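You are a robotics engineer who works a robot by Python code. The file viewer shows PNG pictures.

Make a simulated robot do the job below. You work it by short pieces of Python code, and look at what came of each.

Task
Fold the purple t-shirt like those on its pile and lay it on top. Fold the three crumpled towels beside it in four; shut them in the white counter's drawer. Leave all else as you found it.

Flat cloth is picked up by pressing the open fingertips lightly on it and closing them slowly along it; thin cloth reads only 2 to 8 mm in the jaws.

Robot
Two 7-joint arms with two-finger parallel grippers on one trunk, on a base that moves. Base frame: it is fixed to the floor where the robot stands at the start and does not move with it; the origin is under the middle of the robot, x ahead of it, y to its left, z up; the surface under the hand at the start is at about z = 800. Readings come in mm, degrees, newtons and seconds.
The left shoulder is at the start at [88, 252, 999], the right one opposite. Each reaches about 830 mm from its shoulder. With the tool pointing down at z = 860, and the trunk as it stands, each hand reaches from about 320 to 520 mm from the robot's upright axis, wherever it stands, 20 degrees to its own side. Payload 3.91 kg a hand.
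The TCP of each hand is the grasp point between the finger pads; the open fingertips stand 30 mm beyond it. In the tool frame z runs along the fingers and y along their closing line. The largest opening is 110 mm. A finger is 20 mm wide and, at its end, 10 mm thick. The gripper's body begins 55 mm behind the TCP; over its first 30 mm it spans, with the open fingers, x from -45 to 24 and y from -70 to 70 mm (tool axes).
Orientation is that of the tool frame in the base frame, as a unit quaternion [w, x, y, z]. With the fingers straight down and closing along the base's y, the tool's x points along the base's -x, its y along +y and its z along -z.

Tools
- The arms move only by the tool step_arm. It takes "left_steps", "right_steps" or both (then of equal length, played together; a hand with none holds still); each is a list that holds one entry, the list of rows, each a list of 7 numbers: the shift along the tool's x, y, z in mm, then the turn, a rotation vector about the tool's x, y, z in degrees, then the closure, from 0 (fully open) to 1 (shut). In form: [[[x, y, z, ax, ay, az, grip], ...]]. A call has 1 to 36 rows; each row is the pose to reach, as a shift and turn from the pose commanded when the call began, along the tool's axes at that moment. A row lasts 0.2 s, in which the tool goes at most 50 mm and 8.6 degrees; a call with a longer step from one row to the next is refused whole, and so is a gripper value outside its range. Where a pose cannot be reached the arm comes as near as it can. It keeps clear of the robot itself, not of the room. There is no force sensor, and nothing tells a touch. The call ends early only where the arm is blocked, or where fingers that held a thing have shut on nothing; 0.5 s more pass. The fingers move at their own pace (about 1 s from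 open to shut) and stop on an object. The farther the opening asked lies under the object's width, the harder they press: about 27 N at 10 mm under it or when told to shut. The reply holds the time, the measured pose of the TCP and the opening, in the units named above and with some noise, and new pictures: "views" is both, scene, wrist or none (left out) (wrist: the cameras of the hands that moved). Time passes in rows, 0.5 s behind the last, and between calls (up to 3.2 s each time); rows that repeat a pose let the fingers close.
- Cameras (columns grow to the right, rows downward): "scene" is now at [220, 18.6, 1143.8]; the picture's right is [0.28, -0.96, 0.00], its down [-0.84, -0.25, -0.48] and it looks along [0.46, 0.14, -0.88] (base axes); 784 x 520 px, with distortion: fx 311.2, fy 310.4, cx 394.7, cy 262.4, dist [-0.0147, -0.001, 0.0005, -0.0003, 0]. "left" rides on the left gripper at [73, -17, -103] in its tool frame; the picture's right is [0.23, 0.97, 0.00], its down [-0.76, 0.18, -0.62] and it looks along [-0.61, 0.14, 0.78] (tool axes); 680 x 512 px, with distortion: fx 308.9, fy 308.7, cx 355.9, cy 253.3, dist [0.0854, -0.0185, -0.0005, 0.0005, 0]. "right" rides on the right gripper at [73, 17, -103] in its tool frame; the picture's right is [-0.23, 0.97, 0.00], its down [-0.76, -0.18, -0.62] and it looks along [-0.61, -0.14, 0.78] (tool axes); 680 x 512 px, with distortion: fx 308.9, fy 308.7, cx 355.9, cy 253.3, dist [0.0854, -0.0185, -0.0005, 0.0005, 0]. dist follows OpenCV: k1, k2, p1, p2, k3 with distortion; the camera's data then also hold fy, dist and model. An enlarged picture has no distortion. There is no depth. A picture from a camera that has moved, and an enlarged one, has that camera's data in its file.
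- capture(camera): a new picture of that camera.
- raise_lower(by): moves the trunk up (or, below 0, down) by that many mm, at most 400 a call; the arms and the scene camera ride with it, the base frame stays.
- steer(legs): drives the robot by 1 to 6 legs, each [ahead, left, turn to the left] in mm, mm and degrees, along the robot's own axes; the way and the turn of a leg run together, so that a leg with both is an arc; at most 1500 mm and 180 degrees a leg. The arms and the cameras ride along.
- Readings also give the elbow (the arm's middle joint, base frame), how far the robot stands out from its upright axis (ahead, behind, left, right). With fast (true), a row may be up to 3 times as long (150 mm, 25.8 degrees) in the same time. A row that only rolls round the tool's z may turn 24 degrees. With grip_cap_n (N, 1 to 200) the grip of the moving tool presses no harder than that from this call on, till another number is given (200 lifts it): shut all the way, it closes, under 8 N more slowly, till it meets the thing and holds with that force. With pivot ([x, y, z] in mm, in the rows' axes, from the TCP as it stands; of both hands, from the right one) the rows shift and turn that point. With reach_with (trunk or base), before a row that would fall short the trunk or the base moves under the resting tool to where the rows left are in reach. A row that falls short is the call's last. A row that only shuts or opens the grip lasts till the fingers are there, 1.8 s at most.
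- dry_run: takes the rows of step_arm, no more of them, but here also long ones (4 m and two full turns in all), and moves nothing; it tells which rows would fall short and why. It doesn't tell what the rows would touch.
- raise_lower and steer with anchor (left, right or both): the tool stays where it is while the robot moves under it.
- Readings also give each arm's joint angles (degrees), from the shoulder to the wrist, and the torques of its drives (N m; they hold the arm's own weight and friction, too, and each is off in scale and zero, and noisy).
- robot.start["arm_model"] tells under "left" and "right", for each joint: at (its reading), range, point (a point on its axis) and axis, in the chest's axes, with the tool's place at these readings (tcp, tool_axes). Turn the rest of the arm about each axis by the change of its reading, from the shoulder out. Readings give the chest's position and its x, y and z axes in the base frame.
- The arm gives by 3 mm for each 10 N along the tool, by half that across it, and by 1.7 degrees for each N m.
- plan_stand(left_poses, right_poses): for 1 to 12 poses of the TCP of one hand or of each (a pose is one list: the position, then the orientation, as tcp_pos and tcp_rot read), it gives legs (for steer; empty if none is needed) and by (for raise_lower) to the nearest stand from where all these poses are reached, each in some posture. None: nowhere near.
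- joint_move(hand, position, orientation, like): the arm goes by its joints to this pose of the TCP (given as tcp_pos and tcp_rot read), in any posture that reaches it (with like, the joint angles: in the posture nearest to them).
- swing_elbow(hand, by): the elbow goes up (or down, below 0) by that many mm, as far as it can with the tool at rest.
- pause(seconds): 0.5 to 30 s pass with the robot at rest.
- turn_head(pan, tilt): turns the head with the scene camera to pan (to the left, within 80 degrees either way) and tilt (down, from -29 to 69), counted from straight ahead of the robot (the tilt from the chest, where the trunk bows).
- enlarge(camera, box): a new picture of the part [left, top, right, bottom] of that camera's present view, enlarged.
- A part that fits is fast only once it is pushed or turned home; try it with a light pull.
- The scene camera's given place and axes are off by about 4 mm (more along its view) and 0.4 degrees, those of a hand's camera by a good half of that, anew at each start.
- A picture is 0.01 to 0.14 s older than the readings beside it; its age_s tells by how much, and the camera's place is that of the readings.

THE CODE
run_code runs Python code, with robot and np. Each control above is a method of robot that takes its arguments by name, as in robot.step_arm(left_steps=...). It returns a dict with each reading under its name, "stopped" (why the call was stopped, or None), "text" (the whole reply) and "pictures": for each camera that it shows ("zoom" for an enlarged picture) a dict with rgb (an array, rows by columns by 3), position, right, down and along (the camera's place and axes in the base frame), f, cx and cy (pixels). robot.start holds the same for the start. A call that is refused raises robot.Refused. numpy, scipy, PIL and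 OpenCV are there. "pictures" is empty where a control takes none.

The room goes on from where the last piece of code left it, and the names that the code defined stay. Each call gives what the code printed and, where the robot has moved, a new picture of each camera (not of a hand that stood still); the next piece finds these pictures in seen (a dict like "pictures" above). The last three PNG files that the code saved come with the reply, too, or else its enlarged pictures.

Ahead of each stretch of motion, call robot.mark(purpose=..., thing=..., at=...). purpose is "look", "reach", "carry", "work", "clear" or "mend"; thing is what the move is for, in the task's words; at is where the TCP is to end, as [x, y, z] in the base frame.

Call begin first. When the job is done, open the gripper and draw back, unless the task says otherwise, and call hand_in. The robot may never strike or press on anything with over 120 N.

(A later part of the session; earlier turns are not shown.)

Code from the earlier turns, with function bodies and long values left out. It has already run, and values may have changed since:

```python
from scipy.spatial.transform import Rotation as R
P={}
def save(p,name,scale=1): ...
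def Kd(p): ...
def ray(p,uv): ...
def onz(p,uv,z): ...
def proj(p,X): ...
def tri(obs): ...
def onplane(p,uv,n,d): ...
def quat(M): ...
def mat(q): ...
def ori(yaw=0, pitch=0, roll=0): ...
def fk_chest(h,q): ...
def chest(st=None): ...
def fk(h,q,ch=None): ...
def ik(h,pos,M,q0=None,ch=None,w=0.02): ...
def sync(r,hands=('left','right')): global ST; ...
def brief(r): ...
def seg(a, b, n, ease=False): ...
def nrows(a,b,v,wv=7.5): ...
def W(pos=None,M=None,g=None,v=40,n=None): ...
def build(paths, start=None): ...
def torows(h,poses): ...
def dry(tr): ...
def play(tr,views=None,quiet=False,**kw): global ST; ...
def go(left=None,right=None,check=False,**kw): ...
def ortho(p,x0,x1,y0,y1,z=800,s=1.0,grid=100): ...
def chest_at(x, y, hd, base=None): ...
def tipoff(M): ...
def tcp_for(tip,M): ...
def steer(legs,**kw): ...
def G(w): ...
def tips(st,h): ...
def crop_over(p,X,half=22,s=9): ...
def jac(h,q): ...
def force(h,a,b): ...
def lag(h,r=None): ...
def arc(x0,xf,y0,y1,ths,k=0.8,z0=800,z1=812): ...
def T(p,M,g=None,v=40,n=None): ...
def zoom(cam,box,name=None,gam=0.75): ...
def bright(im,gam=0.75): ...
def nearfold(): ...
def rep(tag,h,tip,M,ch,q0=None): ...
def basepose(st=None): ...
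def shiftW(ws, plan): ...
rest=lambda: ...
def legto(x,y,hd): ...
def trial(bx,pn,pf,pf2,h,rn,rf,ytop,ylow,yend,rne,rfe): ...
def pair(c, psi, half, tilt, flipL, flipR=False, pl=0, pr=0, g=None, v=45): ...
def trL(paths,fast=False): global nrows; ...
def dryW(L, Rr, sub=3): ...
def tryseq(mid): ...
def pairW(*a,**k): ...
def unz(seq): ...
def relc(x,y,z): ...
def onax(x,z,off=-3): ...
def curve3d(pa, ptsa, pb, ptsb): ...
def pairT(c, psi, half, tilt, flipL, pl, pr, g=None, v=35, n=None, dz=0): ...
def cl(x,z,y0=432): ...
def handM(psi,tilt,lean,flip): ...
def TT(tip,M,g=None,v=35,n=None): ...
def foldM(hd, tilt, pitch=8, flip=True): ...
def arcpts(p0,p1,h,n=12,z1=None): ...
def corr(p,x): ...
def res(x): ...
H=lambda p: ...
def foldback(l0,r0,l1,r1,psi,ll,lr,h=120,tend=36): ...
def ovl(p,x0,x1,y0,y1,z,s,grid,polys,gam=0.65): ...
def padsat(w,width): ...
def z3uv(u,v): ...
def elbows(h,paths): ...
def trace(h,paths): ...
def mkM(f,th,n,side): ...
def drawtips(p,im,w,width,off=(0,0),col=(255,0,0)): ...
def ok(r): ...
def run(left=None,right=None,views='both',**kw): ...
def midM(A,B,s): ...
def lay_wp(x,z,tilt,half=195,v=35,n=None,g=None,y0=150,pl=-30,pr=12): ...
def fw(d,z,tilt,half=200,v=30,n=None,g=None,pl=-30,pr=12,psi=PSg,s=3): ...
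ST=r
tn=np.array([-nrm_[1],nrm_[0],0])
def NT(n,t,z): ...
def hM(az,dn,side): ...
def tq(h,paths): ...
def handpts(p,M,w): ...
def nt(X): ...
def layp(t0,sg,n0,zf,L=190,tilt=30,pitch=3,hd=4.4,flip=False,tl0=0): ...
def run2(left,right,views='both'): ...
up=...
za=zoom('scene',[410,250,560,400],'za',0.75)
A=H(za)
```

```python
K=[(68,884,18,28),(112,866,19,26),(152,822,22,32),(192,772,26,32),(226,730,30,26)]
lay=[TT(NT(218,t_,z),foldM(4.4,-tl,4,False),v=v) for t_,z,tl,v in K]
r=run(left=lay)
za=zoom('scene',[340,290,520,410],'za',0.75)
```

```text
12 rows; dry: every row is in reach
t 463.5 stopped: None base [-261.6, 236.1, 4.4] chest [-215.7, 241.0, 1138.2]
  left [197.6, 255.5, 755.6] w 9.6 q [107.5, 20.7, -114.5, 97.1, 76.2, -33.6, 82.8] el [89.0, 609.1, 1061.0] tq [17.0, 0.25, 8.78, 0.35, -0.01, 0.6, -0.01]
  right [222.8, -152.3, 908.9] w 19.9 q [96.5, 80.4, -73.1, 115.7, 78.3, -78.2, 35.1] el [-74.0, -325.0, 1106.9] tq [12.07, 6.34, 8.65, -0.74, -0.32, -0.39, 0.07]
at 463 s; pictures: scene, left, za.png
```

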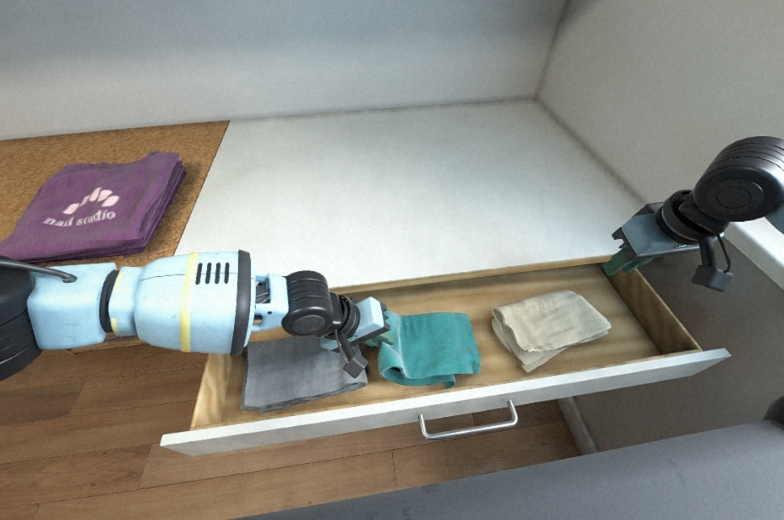

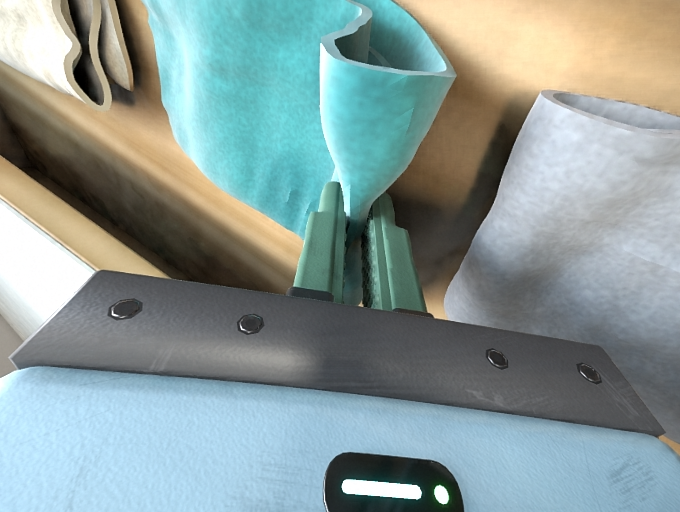

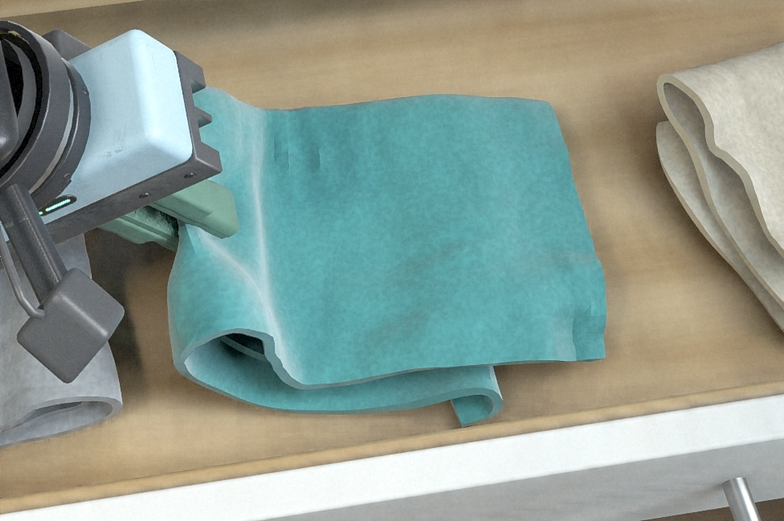

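```python
Mu=foldM(4.4,-16,6,False);tipu=NT(208,105,965)
up=[TT(NT(218,175,790),foldM(4.4,-25,4,False),v=34),TT(NT(214,120,870),foldM(4.4,-20,5,False),v=36),TT(tipu,Mu,v=36)]
tr=build({'left':up})['left'];pu=tr[-1][0]
for k in range(1,10): tr.append((pu,Mu@R.from_euler('z',20*k,degrees=True).as_matrix(),1))
q=np.array(ST['left_joint angles'])
for p,M,g in tr:
    q,e,a=ik('left',p,M,q0=q,ch=chest())
print(q.round(),tr[12][1][:,0].round(2),tr[-1][1].round(2))
d=dry({'left':tr})
```

```text
[127.  -1. -93.  88.  94. -71. -89.] [-0.24  0.93 -0.29] [[ 0.99  0.07  0.13]
 [ 0.11 -0.96 -0.27]
 [ 0.1   0.28 -0.96]]
18 rows; dry: left hand would fall short: row 18 (row 18: the arm would meet the robot's body; short by 0.0 mm and 77.0 degrees; another posture of the arm reaches the last pose; with reach_with the robot looks for a place from which the rows are in reach)
at 463 s; pictures: scene
```

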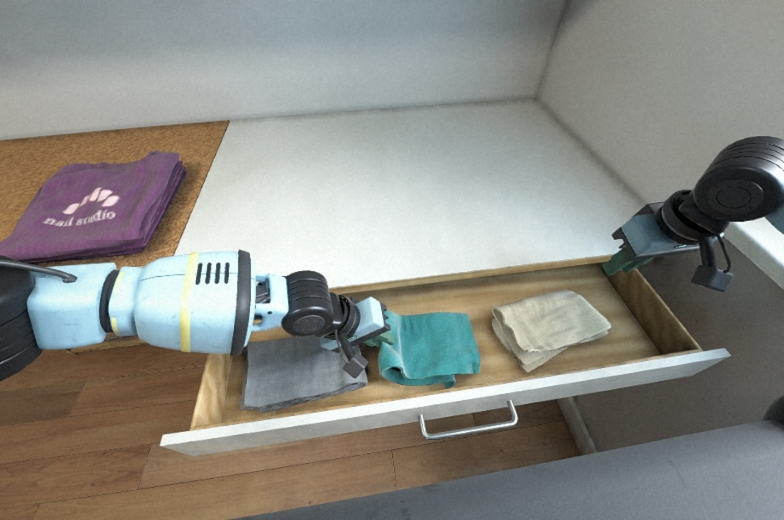

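```python
robot.mark(purpose='mend',thing='teal towel',at=[float(v) for v in pu])
t1,t2=tr[:13],tr[13:]
if ok(dry({'left':t1})):
    r=play({'left':t1},quiet=True)
    if ok(dry({'left':t2})):
        r=play({'left':t2},views='both')
        for k,v in r['pictures'].items(): P[k]=v
        za=zoom('scene',[340,190,560,400],'za',0.75)
```

```text
13 rows; dry: every row is in reach
5 rows; dry: every row is in reach
t 468.1 stopped: None base [-261.6, 236.1, 4.4] chest [-216.0, 241.0, 1138.9]
  left [195.9, 128.3, 993.5] w 9.4 q [127.1, -1.1, -92.8, 88.1, 93.5, -71.3, -89.0] el [112.1, 482.1, 1184.1] tq [16.92, 2.06, 9.75, -1.4, -0.36, 0.51, -0.12]
  right [222.7, -152.4, 908.8] w 19.9 q [96.4, 80.4, -73.2, 115.6, 78.2, -78.1, 35.1] el [-73.9, -325.1, 1107.8] tq [11.31, 6.34, 8.83, -0.95, -0.28, -0.35, -0.05]
at 468 s; pictures: scene, left, za.png
```

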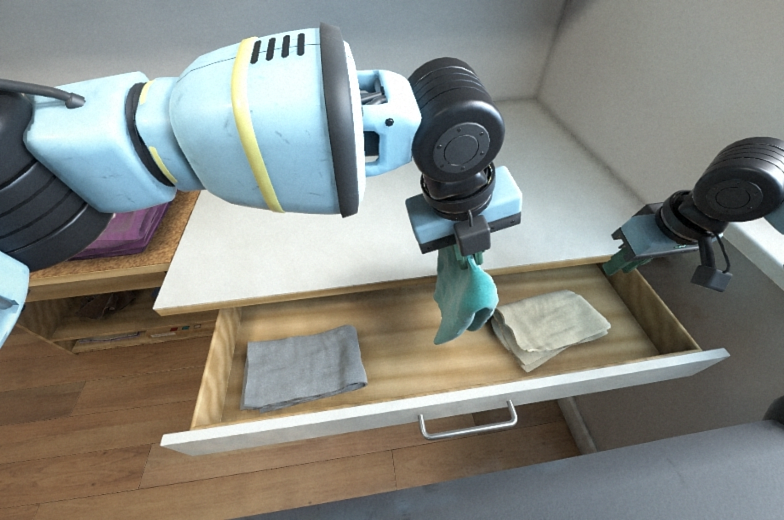

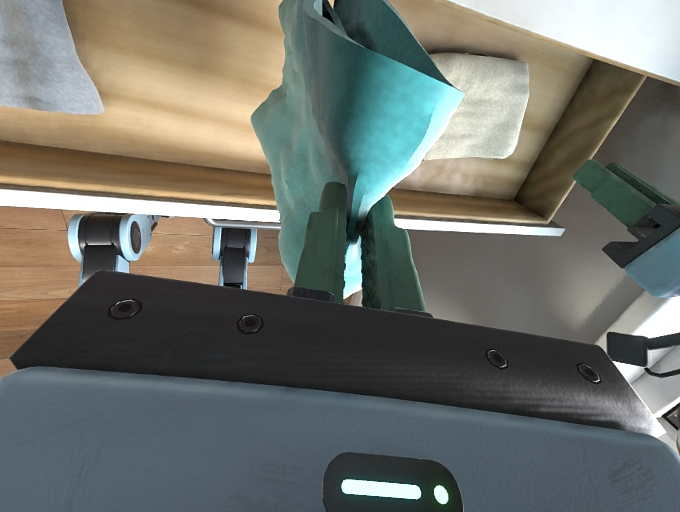

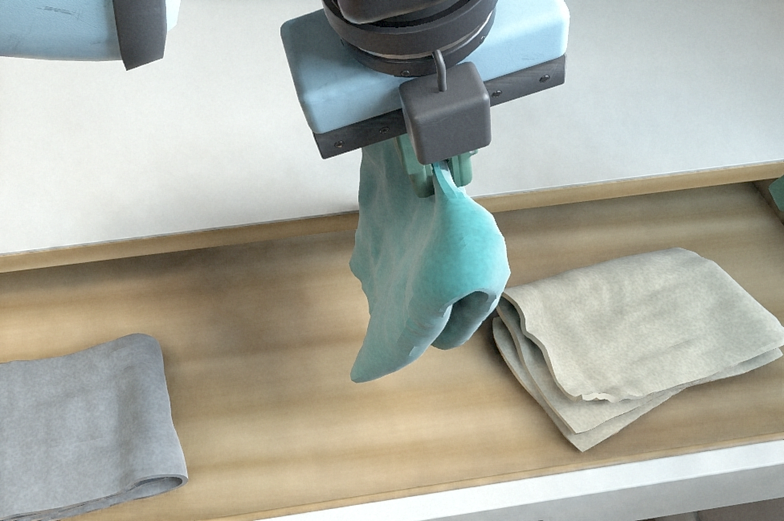

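```python
za=zoom('scene',[380,230,540,380],'za',0.75)
P['left']=robot.capture(camera='left')['pictures']['left'];save(bright(P['left']['rgb'],0.8),'l')
P['right']=robot.capture(camera='right')['pictures']['right'];save(bright(P['right']['rgb'],0.8),'r')
```

```text
at 472 s; pictures: za.png, l.png, r.png
```

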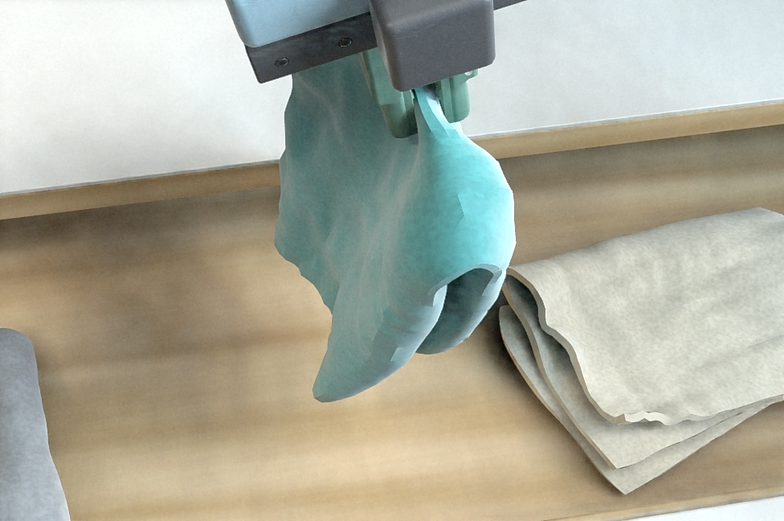

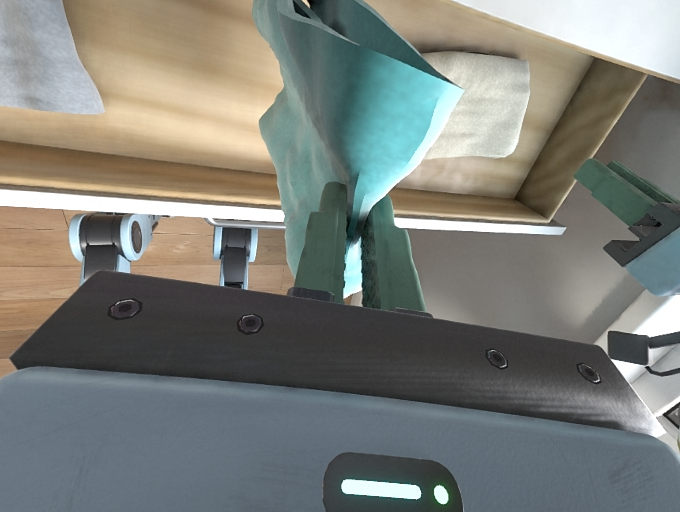

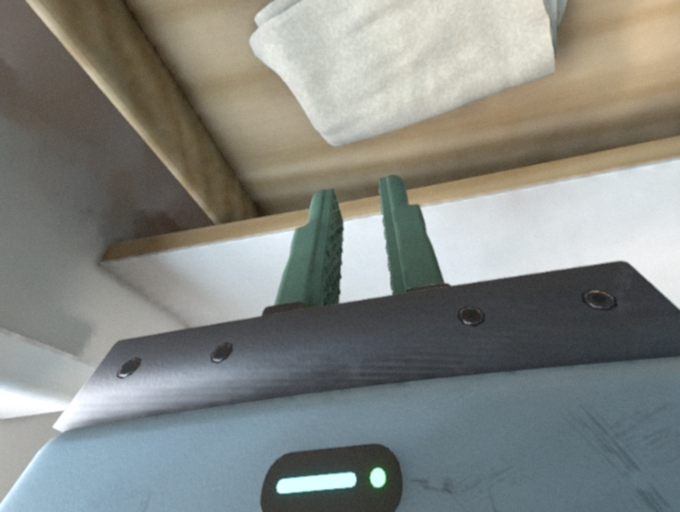

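```python
A=H(za)
for q in [(316,398),(425,352),(276,243)]: print(q,[nt(onz(A,q,z))[0] for z in (755,770,790)])
print(nt(tri([(A,(316,398)),(P['left'],(260,122))])[0]),tri([(A,(316,398)),(P['left'],(260,122))])[1])
print(nt(tri([(A,(276,243)),(P['left'],(254,15))])[0]))
```

```text
(316, 398) [array([187.4, 132.4, 755. ]), array([180.8, 135.4, 770. ]), array([172. , 139.5, 790. ])]
(425, 352) [array([204.7,  67.4, 755. ]), array([197.5,  72.3, 770. ]), array([188.1,  78.7, 790. ])]
(276, 243) [array([286. , 132.9, 755. ]), array([276.6, 136. , 770. ]), array([264.2, 139.9, 790. ])]
[[190.1 133.1 749.5]] [1.8, 1.8]
[[271.2 141.1 779.9]]
at 472 s; pictures: none, as the robot has not moved
```

```python
def fM(tl,p=6): return foldM(4.4,-tl,p,True)
Ll=[TT(NT(205,55,935),fM(22),v=25),TT(NT(205,30,906),fM(26),v=15)]
r=run(left=Ll)
robot.pause(seconds=0.5) if False else None
za=zoom('scene',[420,270,550,390],'za',0.75)
```

```text
6 rows; dry: every row is in reach
t 473.2 stopped: None base [-261.6, 236.1, 4.4] chest [-215.8, 241.1, 1139.0]
  left [198.3, 57.4, 933.0] w 9.4 q [118.4, -8.4, -95.8, 80.6, 85.3, -58.2, -87.5] el [112.9, 440.1, 1132.0] tq [17.34, 0.32, 9.83, -0.8, -0.32, 0.71, -0.02]
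  right [222.9, -152.3, 908.8] w 19.9 q [96.4, 80.4, -73.2, 115.6, 78.2, -78.1, 35.1] el [-73.9, -325.1, 1107.8] tq [11.8, 6.52, 8.69, -0.76, -0.27, -0.38, -0.07]
at 473 s; pictures: scene, left, za.png
```

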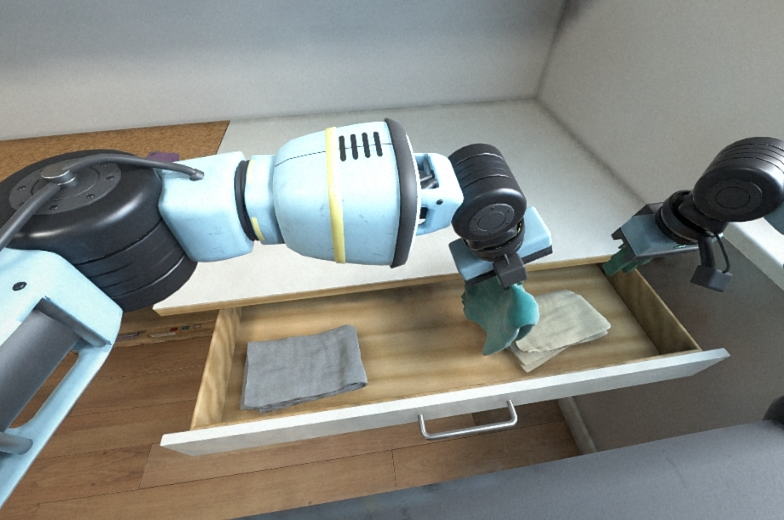

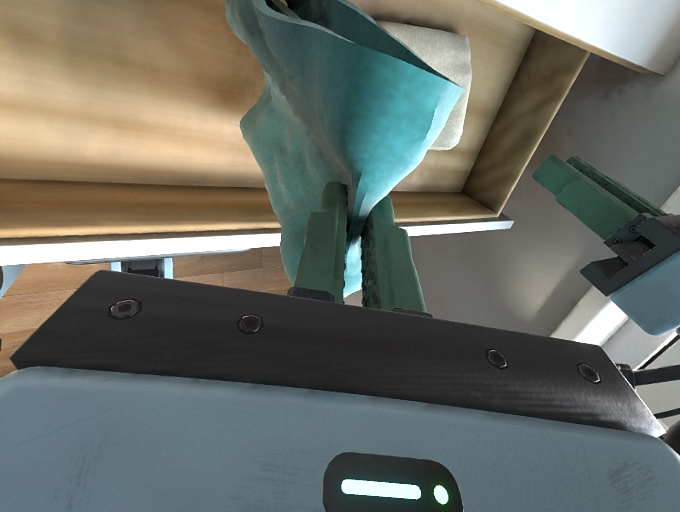

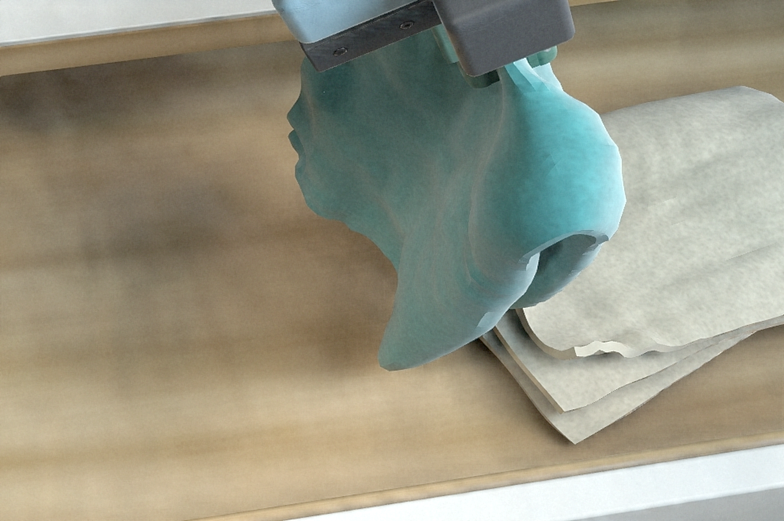

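```python
A=H(za);X,e=tri([(A,(383,366)),(P['left'],(240,124))]);print(nt(X),e)
zc_=906-(X[2]-683);print('contact at',zc_)
Ll=[TT(NT(205,50,zc_-3),fM(26),v=22),TT(NT(205,100,zc_-12),fM(26),v=25),TT(NT(205,135,zc_-32),fM(26),v=25)]
r=run(left=Ll)
za=zoom('scene',[400,270,540,390],'za',0.75)
```

```text
[[182.2  37.3 690. ]] [2.2, 2.2]
contact at 899.0
7 rows; dry: every row is in reach
t 477.9 stopped: None base [-261.6, 236.1, 4.4] chest [-215.9, 241.4, 1138.5]
  left [190.1, 163.0, 894.2] w 9.4 q [116.3, 9.5, -99.9, 99.4, 79.5, -54.4, -85.2] el [113.0, 544.1, 1117.0] tq [17.44, -0.56, 9.56, -0.62, -0.16, 0.6, -0.07]
  right [222.7, -152.1, 909.0] w 19.9 q [96.5, 80.4, -73.1, 115.6, 78.3, -78.1, 35.1] el [-73.9, -325.1, 1107.8] tq [11.94, 6.07, 8.74, -0.39, -0.37, -0.49, -0.01]
at 478 s; pictures: scene, left, za.png
```

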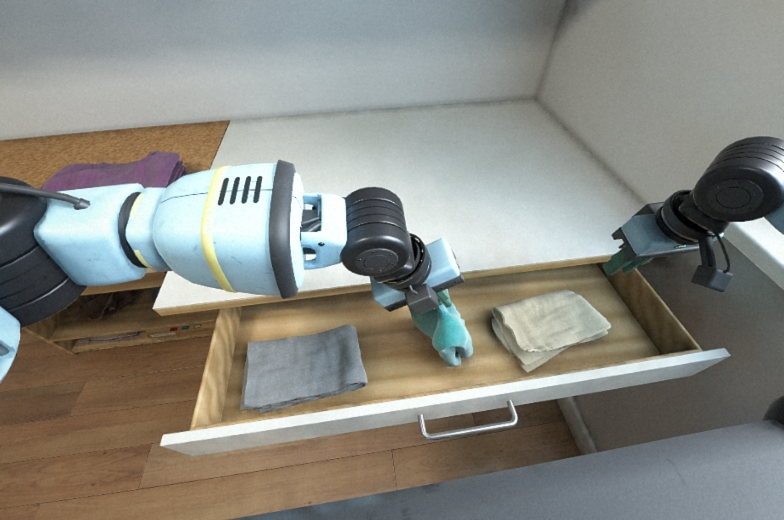

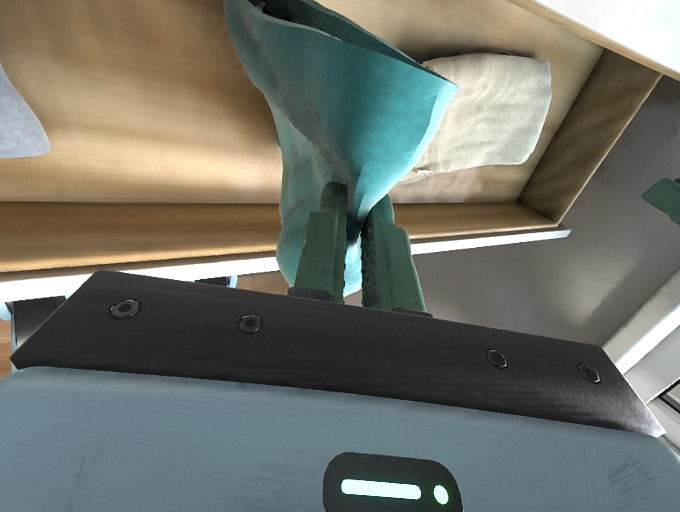

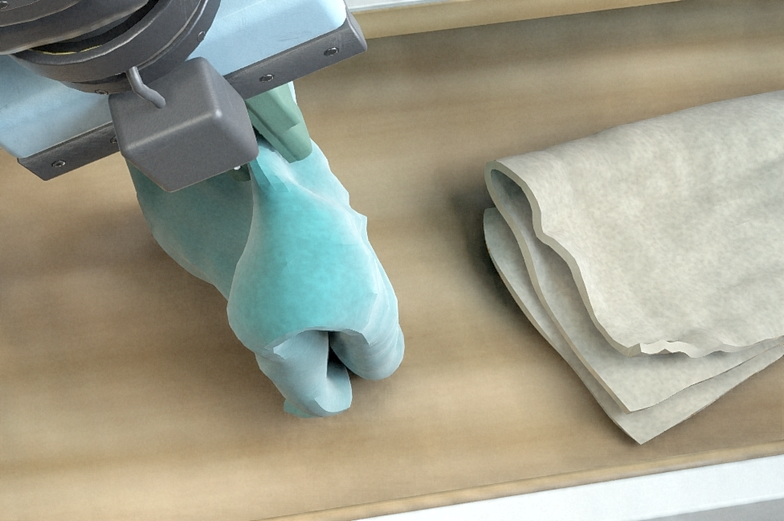

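```python
za=zoom('scene',[425,325,490,380],'za',0.65)
zl=zoom('left',[200,0,400,300],'zl',0.7)
```

```text
at 479 s; pictures: za.png, zl.png
```

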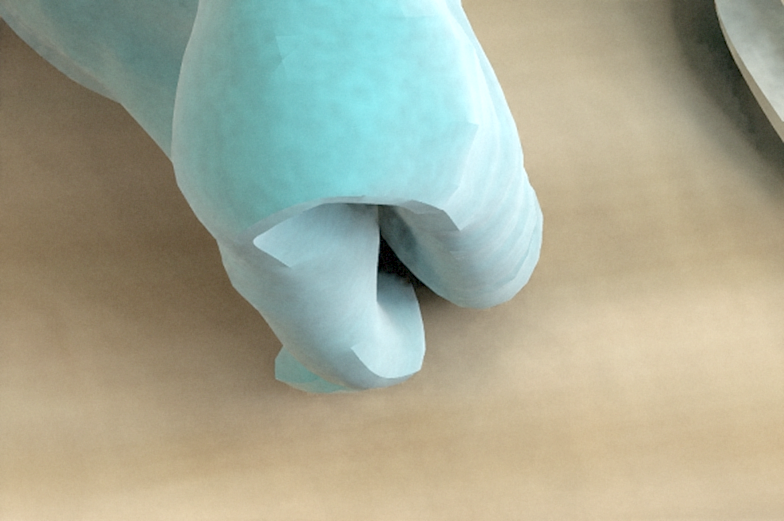

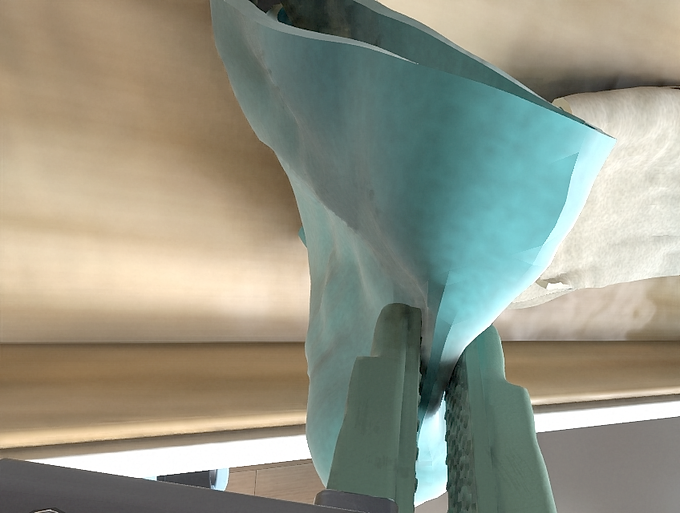

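```python
sh=fk('right',np.array(ST['right_joint angles']),chest())[2][1];print('shoulder',nt(sh))
def pM(p,yaw=4.4,roll=0): return ori(yaw,p,roll)
Rr=[TT(NT(150,-150,815),pM(18),1,v=40),TT(NT(70,-110,785),pM(30),v=40),TT(NT(58,-70,745),pM(50),v=30),TT(NT(66,-45,718),pM(70),v=25),TT(NT(220,-45,715),pM(76),v=40),TT(NT(360,-45,715),pM(76),v=40)]
print(tq('right',Rr));go(right=Rr,check=True)
Ll=[TT(NT(207,95,915),fM(28),v=30),TT(NT(212,40,950),fM(36),v=30),TT(NT(215,-25,945),fM(42),v=25),TT(NT(215,-28,908),fM(42),v=15)]
print(tq('left',Ll)[[-1]]);go(left=Ll,check=True)
```

```text
shoulder [[-179.5    5.2 1129.3]]
[[ 199 -149  885  -95 -331 1111  153 -152 1070    0   93   84  -76  121   74  -72   39]
 [ 175 -144  864 -112 -336 1114  123 -148 1046    0   90   87  -78  126   68  -66   43]
 [ 152 -139  842 -126 -338 1117   94 -143 1022    0   87   90  -82  131   61  -61   48]
 [ 123 -128  831 -143 -341 1125   52 -133 1007    0   84   93  -85  137   49  -56   57]
 [  94 -116  820 -156 -342 1130   14 -126  989    4   82   95  -91  142   36  -52   66]
 [  64 -105  809 -167 -343 1128  -13 -133  962   21   87   97 -105  142   22  -45   73]
 [  57  -93  794 -158 -342 1112  -46 -121  928   22   95   94 -125  142   -6  -46   92]
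 [  49  -80  778 -121 -336 1095  -78 -100  901   14  102   86 -144  142  -29  -57  109]
 [  42  -67  763  -82 -323 1071 -103  -79  884    1   94   77 -145  142  -39  -72  117]
 [  42  -59  751  -57 -308 1044 -116  -71  856    0   88   70 -144  138  -47  -81  123]
 [  43  -50  739  -41 -290 1015 -127  -63  825    0   81   64 -142  132  -53  -89  126]
 [  43  -42  728  -32 -272  987 -135  -56  793    0   76   59 -140  126  -58  -96  129]
 [  81  -39  726  -20 -268  993  -98  -53  786    0   80   58 -138  124  -55  -92  130]
 [ 119  -36  725   -8 -263  997  -62  -50  780    0   82   57 -135  120  -52  -88  131]
 [ 158  -33  723    5 -255 1000  -25  -47  774    0   85   55 -133  116  -49  -85  132]
 [ 196  -30  722   17 -246 1001   12  -44  768    0   87   53 -131  111  -47  -81  134]
 [ 231  -27  722   29 -238 1005   47  -42  768    0   89   51 -130  107  -44  -77  135]
 [ 266  -25  722   40 -229 1007   82  -39  768    0   91   49 -128  103  -41  -73  136]
 [ 300  -22  722   52 -218 1009  117  -36  768    0   92   47 -127   97  -39  -68  137]
 [ 335  -19  722   63 -204 1009  151  -34  768    0   93   44 -126   91  -37  -64  138]]
20 rows; dry: right hand would fall short: row 6, 7, 8, 9, 10, 11, 12 (row 6: joint 4 at its end (1 is at the shoulder); short by 27.0 mm and 3.0 degrees; another posture of the arm reaches the last pose; with reach_with the robot looks for a place from which the rows are in reach)
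[[ 212    7  929  109  430 1094  183  131 1069    0  112  -10  -94   76   80  -44  -89]]
12 rows; dry: every row is in reach
at 479 s; pictures: scene
```

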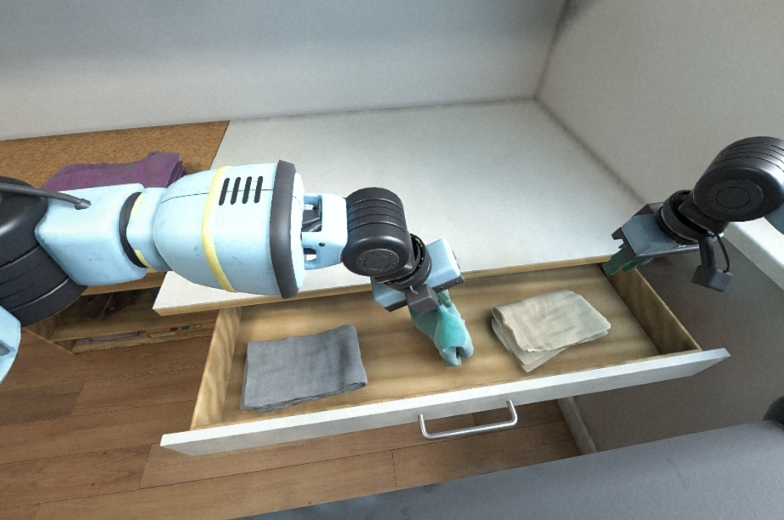

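```python
Rr=[TT(NT(150,-200,812),pM(15),1,v=35)]
Ll=[TT(NT(207,110,915),fM(28),v=30),TT(NT(212,50,960),fM(35),v=30),TT(NT(218,-25,948),fM(42),v=25)]
robot.mark(purpose='mend',thing='teal towel',at=[float(v) for v in Ll[-1]['pos']])
r=run2(Ll,Rr)
za=zoom('scene',[440,240,600,390],'za',0.7)
```

```text
8 rows; dry: every row is in reach
t 480.9 stopped: None base [-261.6, 236.0, 4.4] chest [-215.9, 241.0, 1138.8]
  left [215.0, 10.0, 971.1] w 9.4 q [115.1, -9.3, -90.6, 76.7, 83.2, -46.9, -89.9] el [112.1, 435.0, 1116.1] tq [17.62, 0.15, 9.27, -0.06, -0.29, 1.05, 0.0]
  right [159.2, -186.8, 840.8] w 0.0 q [86.0, 92.6, -79.8, 123.1, 70.1, -59.2, 35.9] el [-139.0, -340.8, 1127.1] tq [8.69, 9.52, 8.03, -0.56, -0.29, -0.25, -0.06]
at 481 s; pictures: scene, right, left, za.png
```

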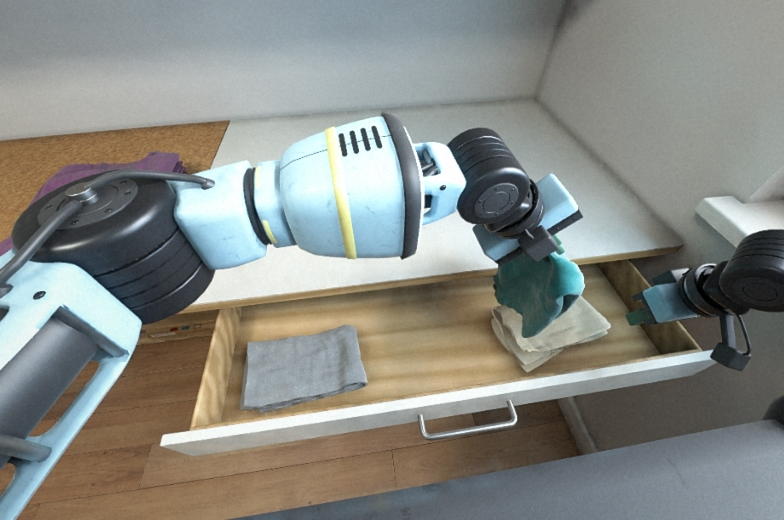

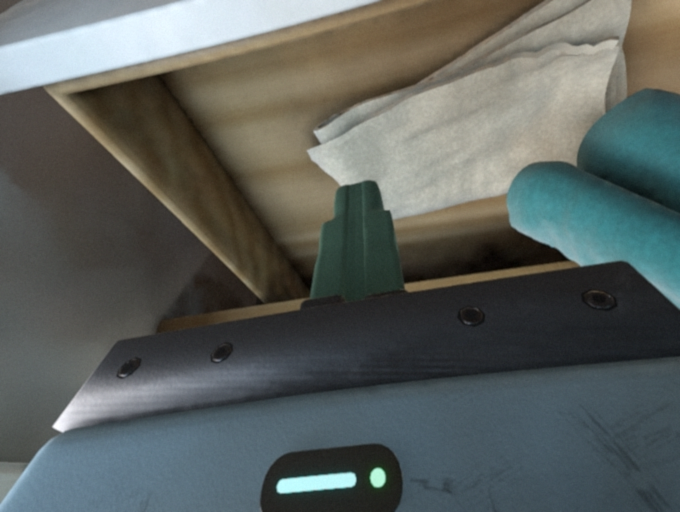

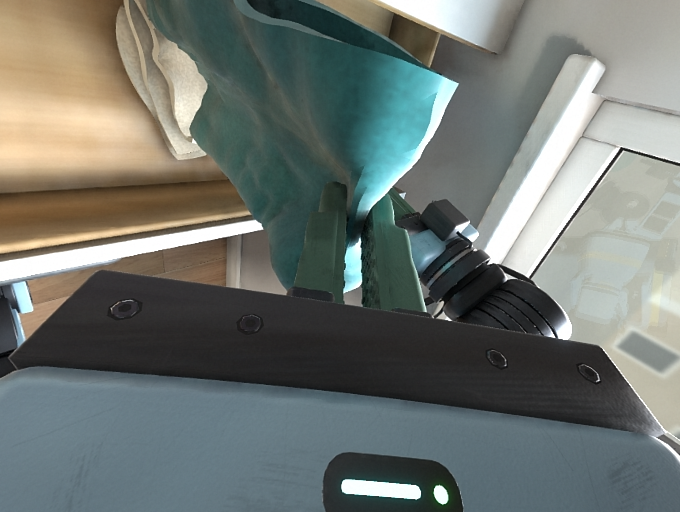

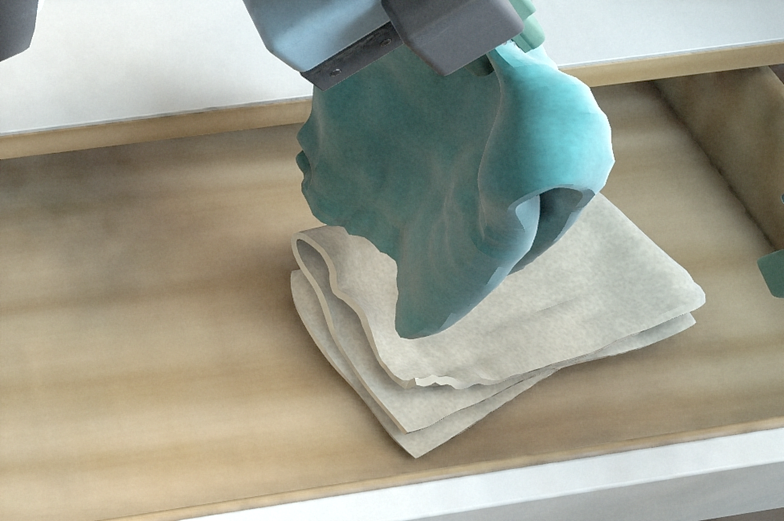

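```python
A=H(za);pl=P['left']
for nm,a,b in[('teal near',(398,333),(190,128)),('beige top near corner',(405,384),(192,141)),('beige bottom near',(415,457),(178,159))]:
    X,e=tri([(A,a),(pl,b)]);print(nm,nt(X),e)
print('beige top',nt(tri([(A,(405,384)),(P['right'],(618,42))])[0]))
print('teal far',[nt(onz(A,(305,200),z))[0] for z in(750,765)],'beige far',[nt(onz(A,(297,234),z))[0] for z in(715,730)])
```

```text
teal near [[188.4 -33.7 736.2]] [1.9, 1.9]
beige top near corner [[169.2 -41.3 709.4]] [1.0, 1.0]
beige bottom near [[138.6 -40.9 677.9]] [2.1, 2.1]
beige top [[164.6 -36.6 715.1]]
teal far [array([273.,  -9., 750.]), array([264.1,  -2.1, 765. ])] beige far [array([270.4, -11.5, 715. ]), array([262.2,  -4.9, 730. ])]
at 481 s; pictures: none, as the robot has not moved
```

```python
Ll=[TT(NT(220,-47,940),fM(42),v=12),TT(NT(220,-45,916),fM(42),v=12),TT(NT(216,15,908),fM(38),v=22),TT(NT(210,85,872),fM(32),v=28)]
r=run(left=Ll)
za=zoom('scene',[420,270,570,390],'za',0.7)
```

```text
11 rows; dry: every row is in reach
t 486.7 stopped: None base [-261.6, 236.1, 4.4] chest [-215.9, 241.4, 1138.6]
  left [198.7, 116.0, 897.5] w 9.2 q [114.0, 4.5, -98.6, 93.4, 78.4, -49.1, -85.1] el [115.9, 514.8, 1104.7] tq [17.58, -0.62, 9.88, -0.18, -0.13, 0.49, -0.04]
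  right [159.1, -186.7, 840.9] w 0.0 q [86.0, 92.6, -79.8, 123.2, 70.2, -59.2, 35.9] el [-138.8, -341.0, 1126.0] tq [8.34, 8.64, 7.78, -0.38, -0.37, -0.5, 0.01]
at 487 s; pictures: scene, left, za.png
```

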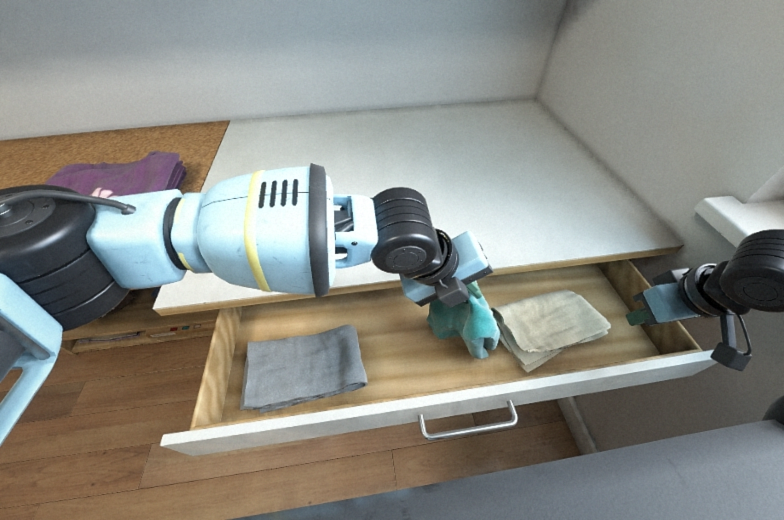

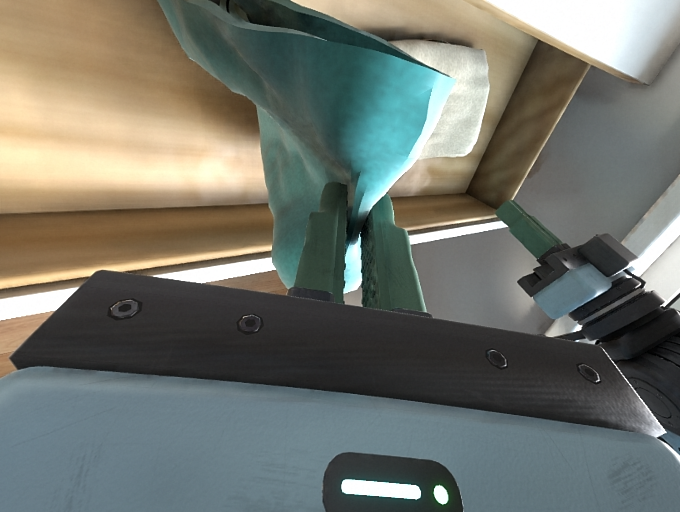

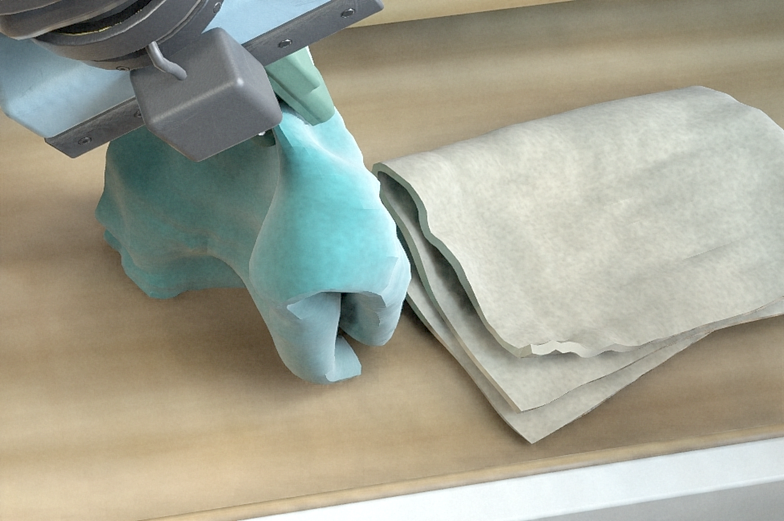

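```python
Rr=[TT(NT(95,-205,795),pM(20),1,v=35),TT(NT(55,-195,775),pM(30),v=35),TT(NT(52,-150,742),pM(52),v=35),TT(NT(60,-25,718),pM(74),v=42)]
t=tq('right',Rr);print(t[::2])
tr=build({'right':Rr})['right']
def hp2(p,M):
    q=nt(handpts(p,M,0));m=(q[:,2]<757);return int(q[m,0].max()) if m.any() else None
print([hp2(p,M) for p,M,g in tr])
go(right=Rr+[TT(NT(362,-25,716),pM(76))],check=True)
def fY(tl,p,hd): return foldM(hd,-tl,p,True)
Ll=[TT(NT(212,60,935),fM(34),v=30),TT(NT(216,0,965),fY(44,2,0),v=30),TT(NT(222,-100,945),fY(52,-2,-4),v=28)]
print(tq('left',Ll)[[-1]]);go(left=Ll+[TT(NT(222,-100,905),fY(52,-2,-4))],check=True)
```

```text
[[ 129 -193  830 -167 -342 1142   72 -198 1011    0   84   98  -84  128   65  -52   39]
 [  78 -195  810 -210 -340 1163   -2 -201  982    0   83  106  -96  135   43  -38   52]
 [  51 -177  786 -243 -337 1138  -64 -185  937    0  100  109 -127  138    1  -33   78]
 [  41 -147  759 -182 -342 1113 -108 -159  876    0   99   97 -145  135  -50  -49  121]
 [  38  -85  742  -74 -313 1042 -131  -98  829    0   82   72 -143  132  -58  -82  129]
 [  35  -22  726  -34 -258  961 -147  -36  778    0   70   55 -136  124  -61 -100  126]]
[None, None, None, None, 47, 47, 59, 61, 62, 63, 64]
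20 rows; dry: every row is in reach
[[ 232  -61  962   91  369 1092  239   99 1077   10  110  -21  -90   50  117  -43 -133]]
12 rows; dry: left hand would fall short: row 9, 10, 11, 12 (row 9: the arm would meet the robot's body; short by 6.0 mm and 1.0 degrees; no clear posture reaches the last pose from here; it does with the base 0.0 mm ahead and -100.0 to the left; it does with the tool turned by [-11.0, -5.0, 9.0] degrees about the base axes; with reach_with the robot looks for a place from which the rows are in reach)
at 488 s; pictures: scene
```

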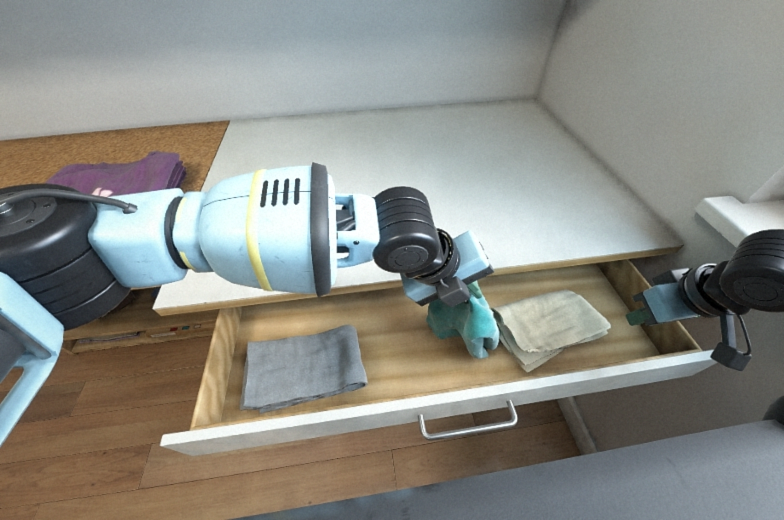

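```python
for t_,tl,p,hd in [(-100,52,4,4.4),(-90,50,4,4.4),(-100,56,4,4.4),(-100,52,0,10),(-100,52,-3,14),(-85,50,2,4.4)]:
    Ll=[TT(NT(212,60,935),fM(34),v=30),TT(NT(216,0,965),fY(44,4,4.4),v=30),TT(NT(220,t_,945),fY(tl,p,hd),v=28)]
    M=Ll[-1]['M'];print(t_,tl,p,hd,'x_t',nt(M[:,0]*100)[0],tq('left',Ll)[-1]);go(left=Ll+[TT(NT(220,t_,905),M)],check=True)
```

```text
-100 52 4 4.4 x_t [99.8  5.5  4.3] [ 223  -61  962   92  377 1083  199   87 1079    0  108  -20  -88   60   87  -38 -101]
12 rows; dry: left hand would fall short: row 10, 11, 12 (row 10: the arm would meet the robot's body; short by 15.0 mm and 1.0 degrees; no clear posture reaches the last pose from here; it does with the base 100.0 mm ahead and 0.0 to the left; it does with the tool turned by [-10.0, -8.0, 8.0] degrees about the base axes; with reach_with the robot looks for a place from which the rows are in reach)
-90 50 4 4.4 x_t [99.8  5.3  4.5] [ 223  -52  963   96  383 1089  198   92 1085    0  110  -18  -88   62   87  -40 -100]
12 rows; dry: left hand would fall short: row 10, 11, 12 (row 10: the arm would meet the robot's body; short by 9.0 mm and 1.0 degrees; no clear posture reaches the last pose from here; it does with the base 100.0 mm ahead and 0.0 to the left; it does with the tool turned by [-10.0, -8.0, 8.0] degrees about the base axes; with reach_with the robot looks for a place from which the rows are in reach)
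-100 56 4 4.4 x_t [99.8  5.8  3.9] [ 223  -60  961   94  386 1072  198   96 1067    0  107  -18  -88   62   86  -34 -102]
12 rows; dry: left hand would fall short: row 11, 12 (row 11: the arm would meet the robot's body; short by 10.0 mm and 0.0 degrees; no clear posture reaches the last pose from here; it does with the base 100.0 mm ahead and 0.0 to the left; it does with the tool turned by [-10.0, -7.0, 8.0] degrees about the base axes; with reach_with the robot looks for a place from which the rows are in reach)
-100 52 0 10 x_t [99.5  9.8  0. ] [ 223  -61  962   93  377 1084  197   86 1079    0  109  -20  -88   60   86  -38  -97]
12 rows; dry: left hand would fall short: row 10, 11, 12 (row 10: the arm would meet the robot's body; short by 14.0 mm and 1.0 degrees; no clear posture reaches the last pose from here; it does with the base 100.0 mm ahead and 0.0 to the left; it does with the tool turned by [-9.0, -8.0, 8.0] degrees about the base axes; with reach_with the robot looks for a place from which the rows are in reach)
-100 52 -3 14 x_t [99.2 12.6 -3.2] [ 223  -61  962   93  377 1084  197   86 1079    0  109  -20  -88   61   86  -38  -94]
12 rows; dry: left hand would fall short: row 10, 11, 12 (row 10: the arm would meet the robot's body; short by 15.0 mm and 1.0 degrees; no clear posture reaches the last pose from here; it does with the base 100.0 mm ahead and 0.0 to the left; it does with the tool turned by [-9.0, -8.0, 9.0] degrees about the base axes; with reach_with the robot looks for a place from which the rows are in reach)
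-85 50 2 4.4 x_t [99.9  2.7  2.2] [ 223  -47  963   96  387 1085  205   98 1085    0  109  -18  -87   62   90  -42 -104]
12 rows; dry: left hand would fall short: row 10, 11, 12 (row 10: the arm would meet the robot's body; short by 4.0 mm and 0.0 degrees; no clear posture reaches the last pose from here; it does with the base 100.0 mm ahead and 0.0 to the left; it does with the tool turned by [1.0, -10.0, 12.0] degrees about the base axes; with reach_with the robot looks for a place from which the rows are in reach)
at 488 s; pictures: scene
```

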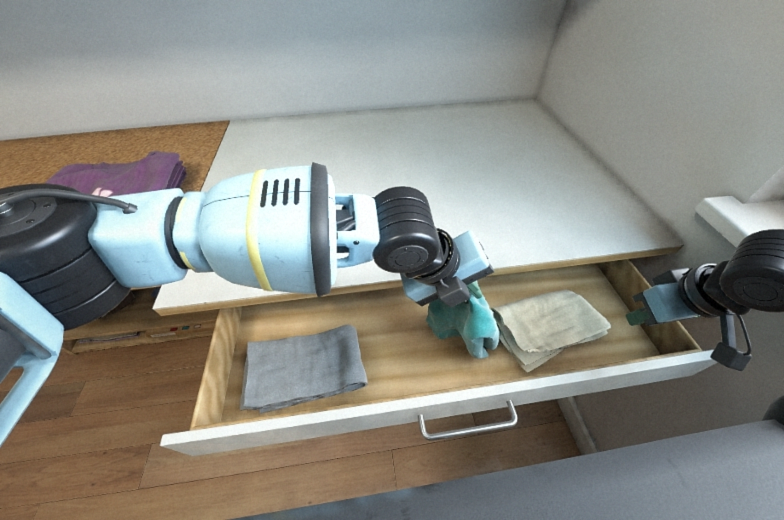

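```python
Rr=[TT(NT(95,-205,795),pM(20),1,v=35),TT(NT(55,-195,775),pM(30),v=35),TT(NT(50,-150,742),pM(52),v=35),TT(NT(50,-25,720),pM(74),v=42)]
Ll=[TT(NT(212,65,930),fM(34),v=25),TT(NT(218,15,965),fY(38,2,4.4),v=25),TT(NT(220,-22,958),fY(40,0,4.4),v=20)]
robot.mark(purpose='mend',thing='teal towel',at=[float(v) for v in NT(220,-80,975)])
r=run2(Ll,Rr,views='none')
if r:
    print(r['stands out'],nt(r['right_elbow']))
    if tn@np.array(r['right_elbow'])>-275:
        r=steer([[0,-75,0]]);P['scene']=r['pictures']['scene']
        P['left']=robot.capture(camera='left')['pictures']['left'];save(bright(P['left']['rgb'],0.8),'l')
        za=zoom('scene',[430,240,590,390],'za',0.7)
```

```text
11 rows; dry: every row is in reach
t 491.1 stopped: None base [-261.6, 236.0, 4.4] chest [-215.6, 241.0, 1137.6]
  left [219.4, 12.8, 981.6] w 9.2 q [115.6, -10.6, -87.8, 70.7, 94.0, -52.2, -100.8] el [109.9, 427.1, 1119.1] tq [17.57, 0.04, 9.23, -0.04, 0.07, 0.95, -0.06]
  right [25.5, -22.0, 729.5] w 0.0 q [60.1, 59.3, -124.6, 125.2, -66.4, -95.2, 122.5] el [-70.0, -275.1, 958.2] tq [5.78, 9.21, 1.25, 4.34, -0.93, -0.97, 0.05]
[560.0, 290.0, 320.0, 600.0] [[ -90.9 -268.9  958.2]]
t 495.0 stopped: stopped in leg 1: the robot was blocked (the scanner: something stands in an arm's way); the commanded pose is now the measured one base [-255.2, 177.8, 4.3] chest [-210.9, 179.1, 1137.6]
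  left [224.1, -48.9, 981.5] w 9.4 q [115.6, -10.6, -87.8, 70.7, 94.1, -52.2, -100.8] el [115.0, 365.0, 1119.1] tq [17.75, -0.33, 9.71, -0.12, 0.01, 0.92, -0.03]
  right [30.1, -84.2, 729.5] w 0.0 q [60.2, 59.3, -124.7, 125.3, -66.3, -95.1, 122.5] el [-66.2, -337.2, 959.0] tq [5.37, 8.94, 1.37, 4.15, -0.98, -1.03, -0.03]
at 495 s; pictures: scene, right, left, l.png, za.png
```

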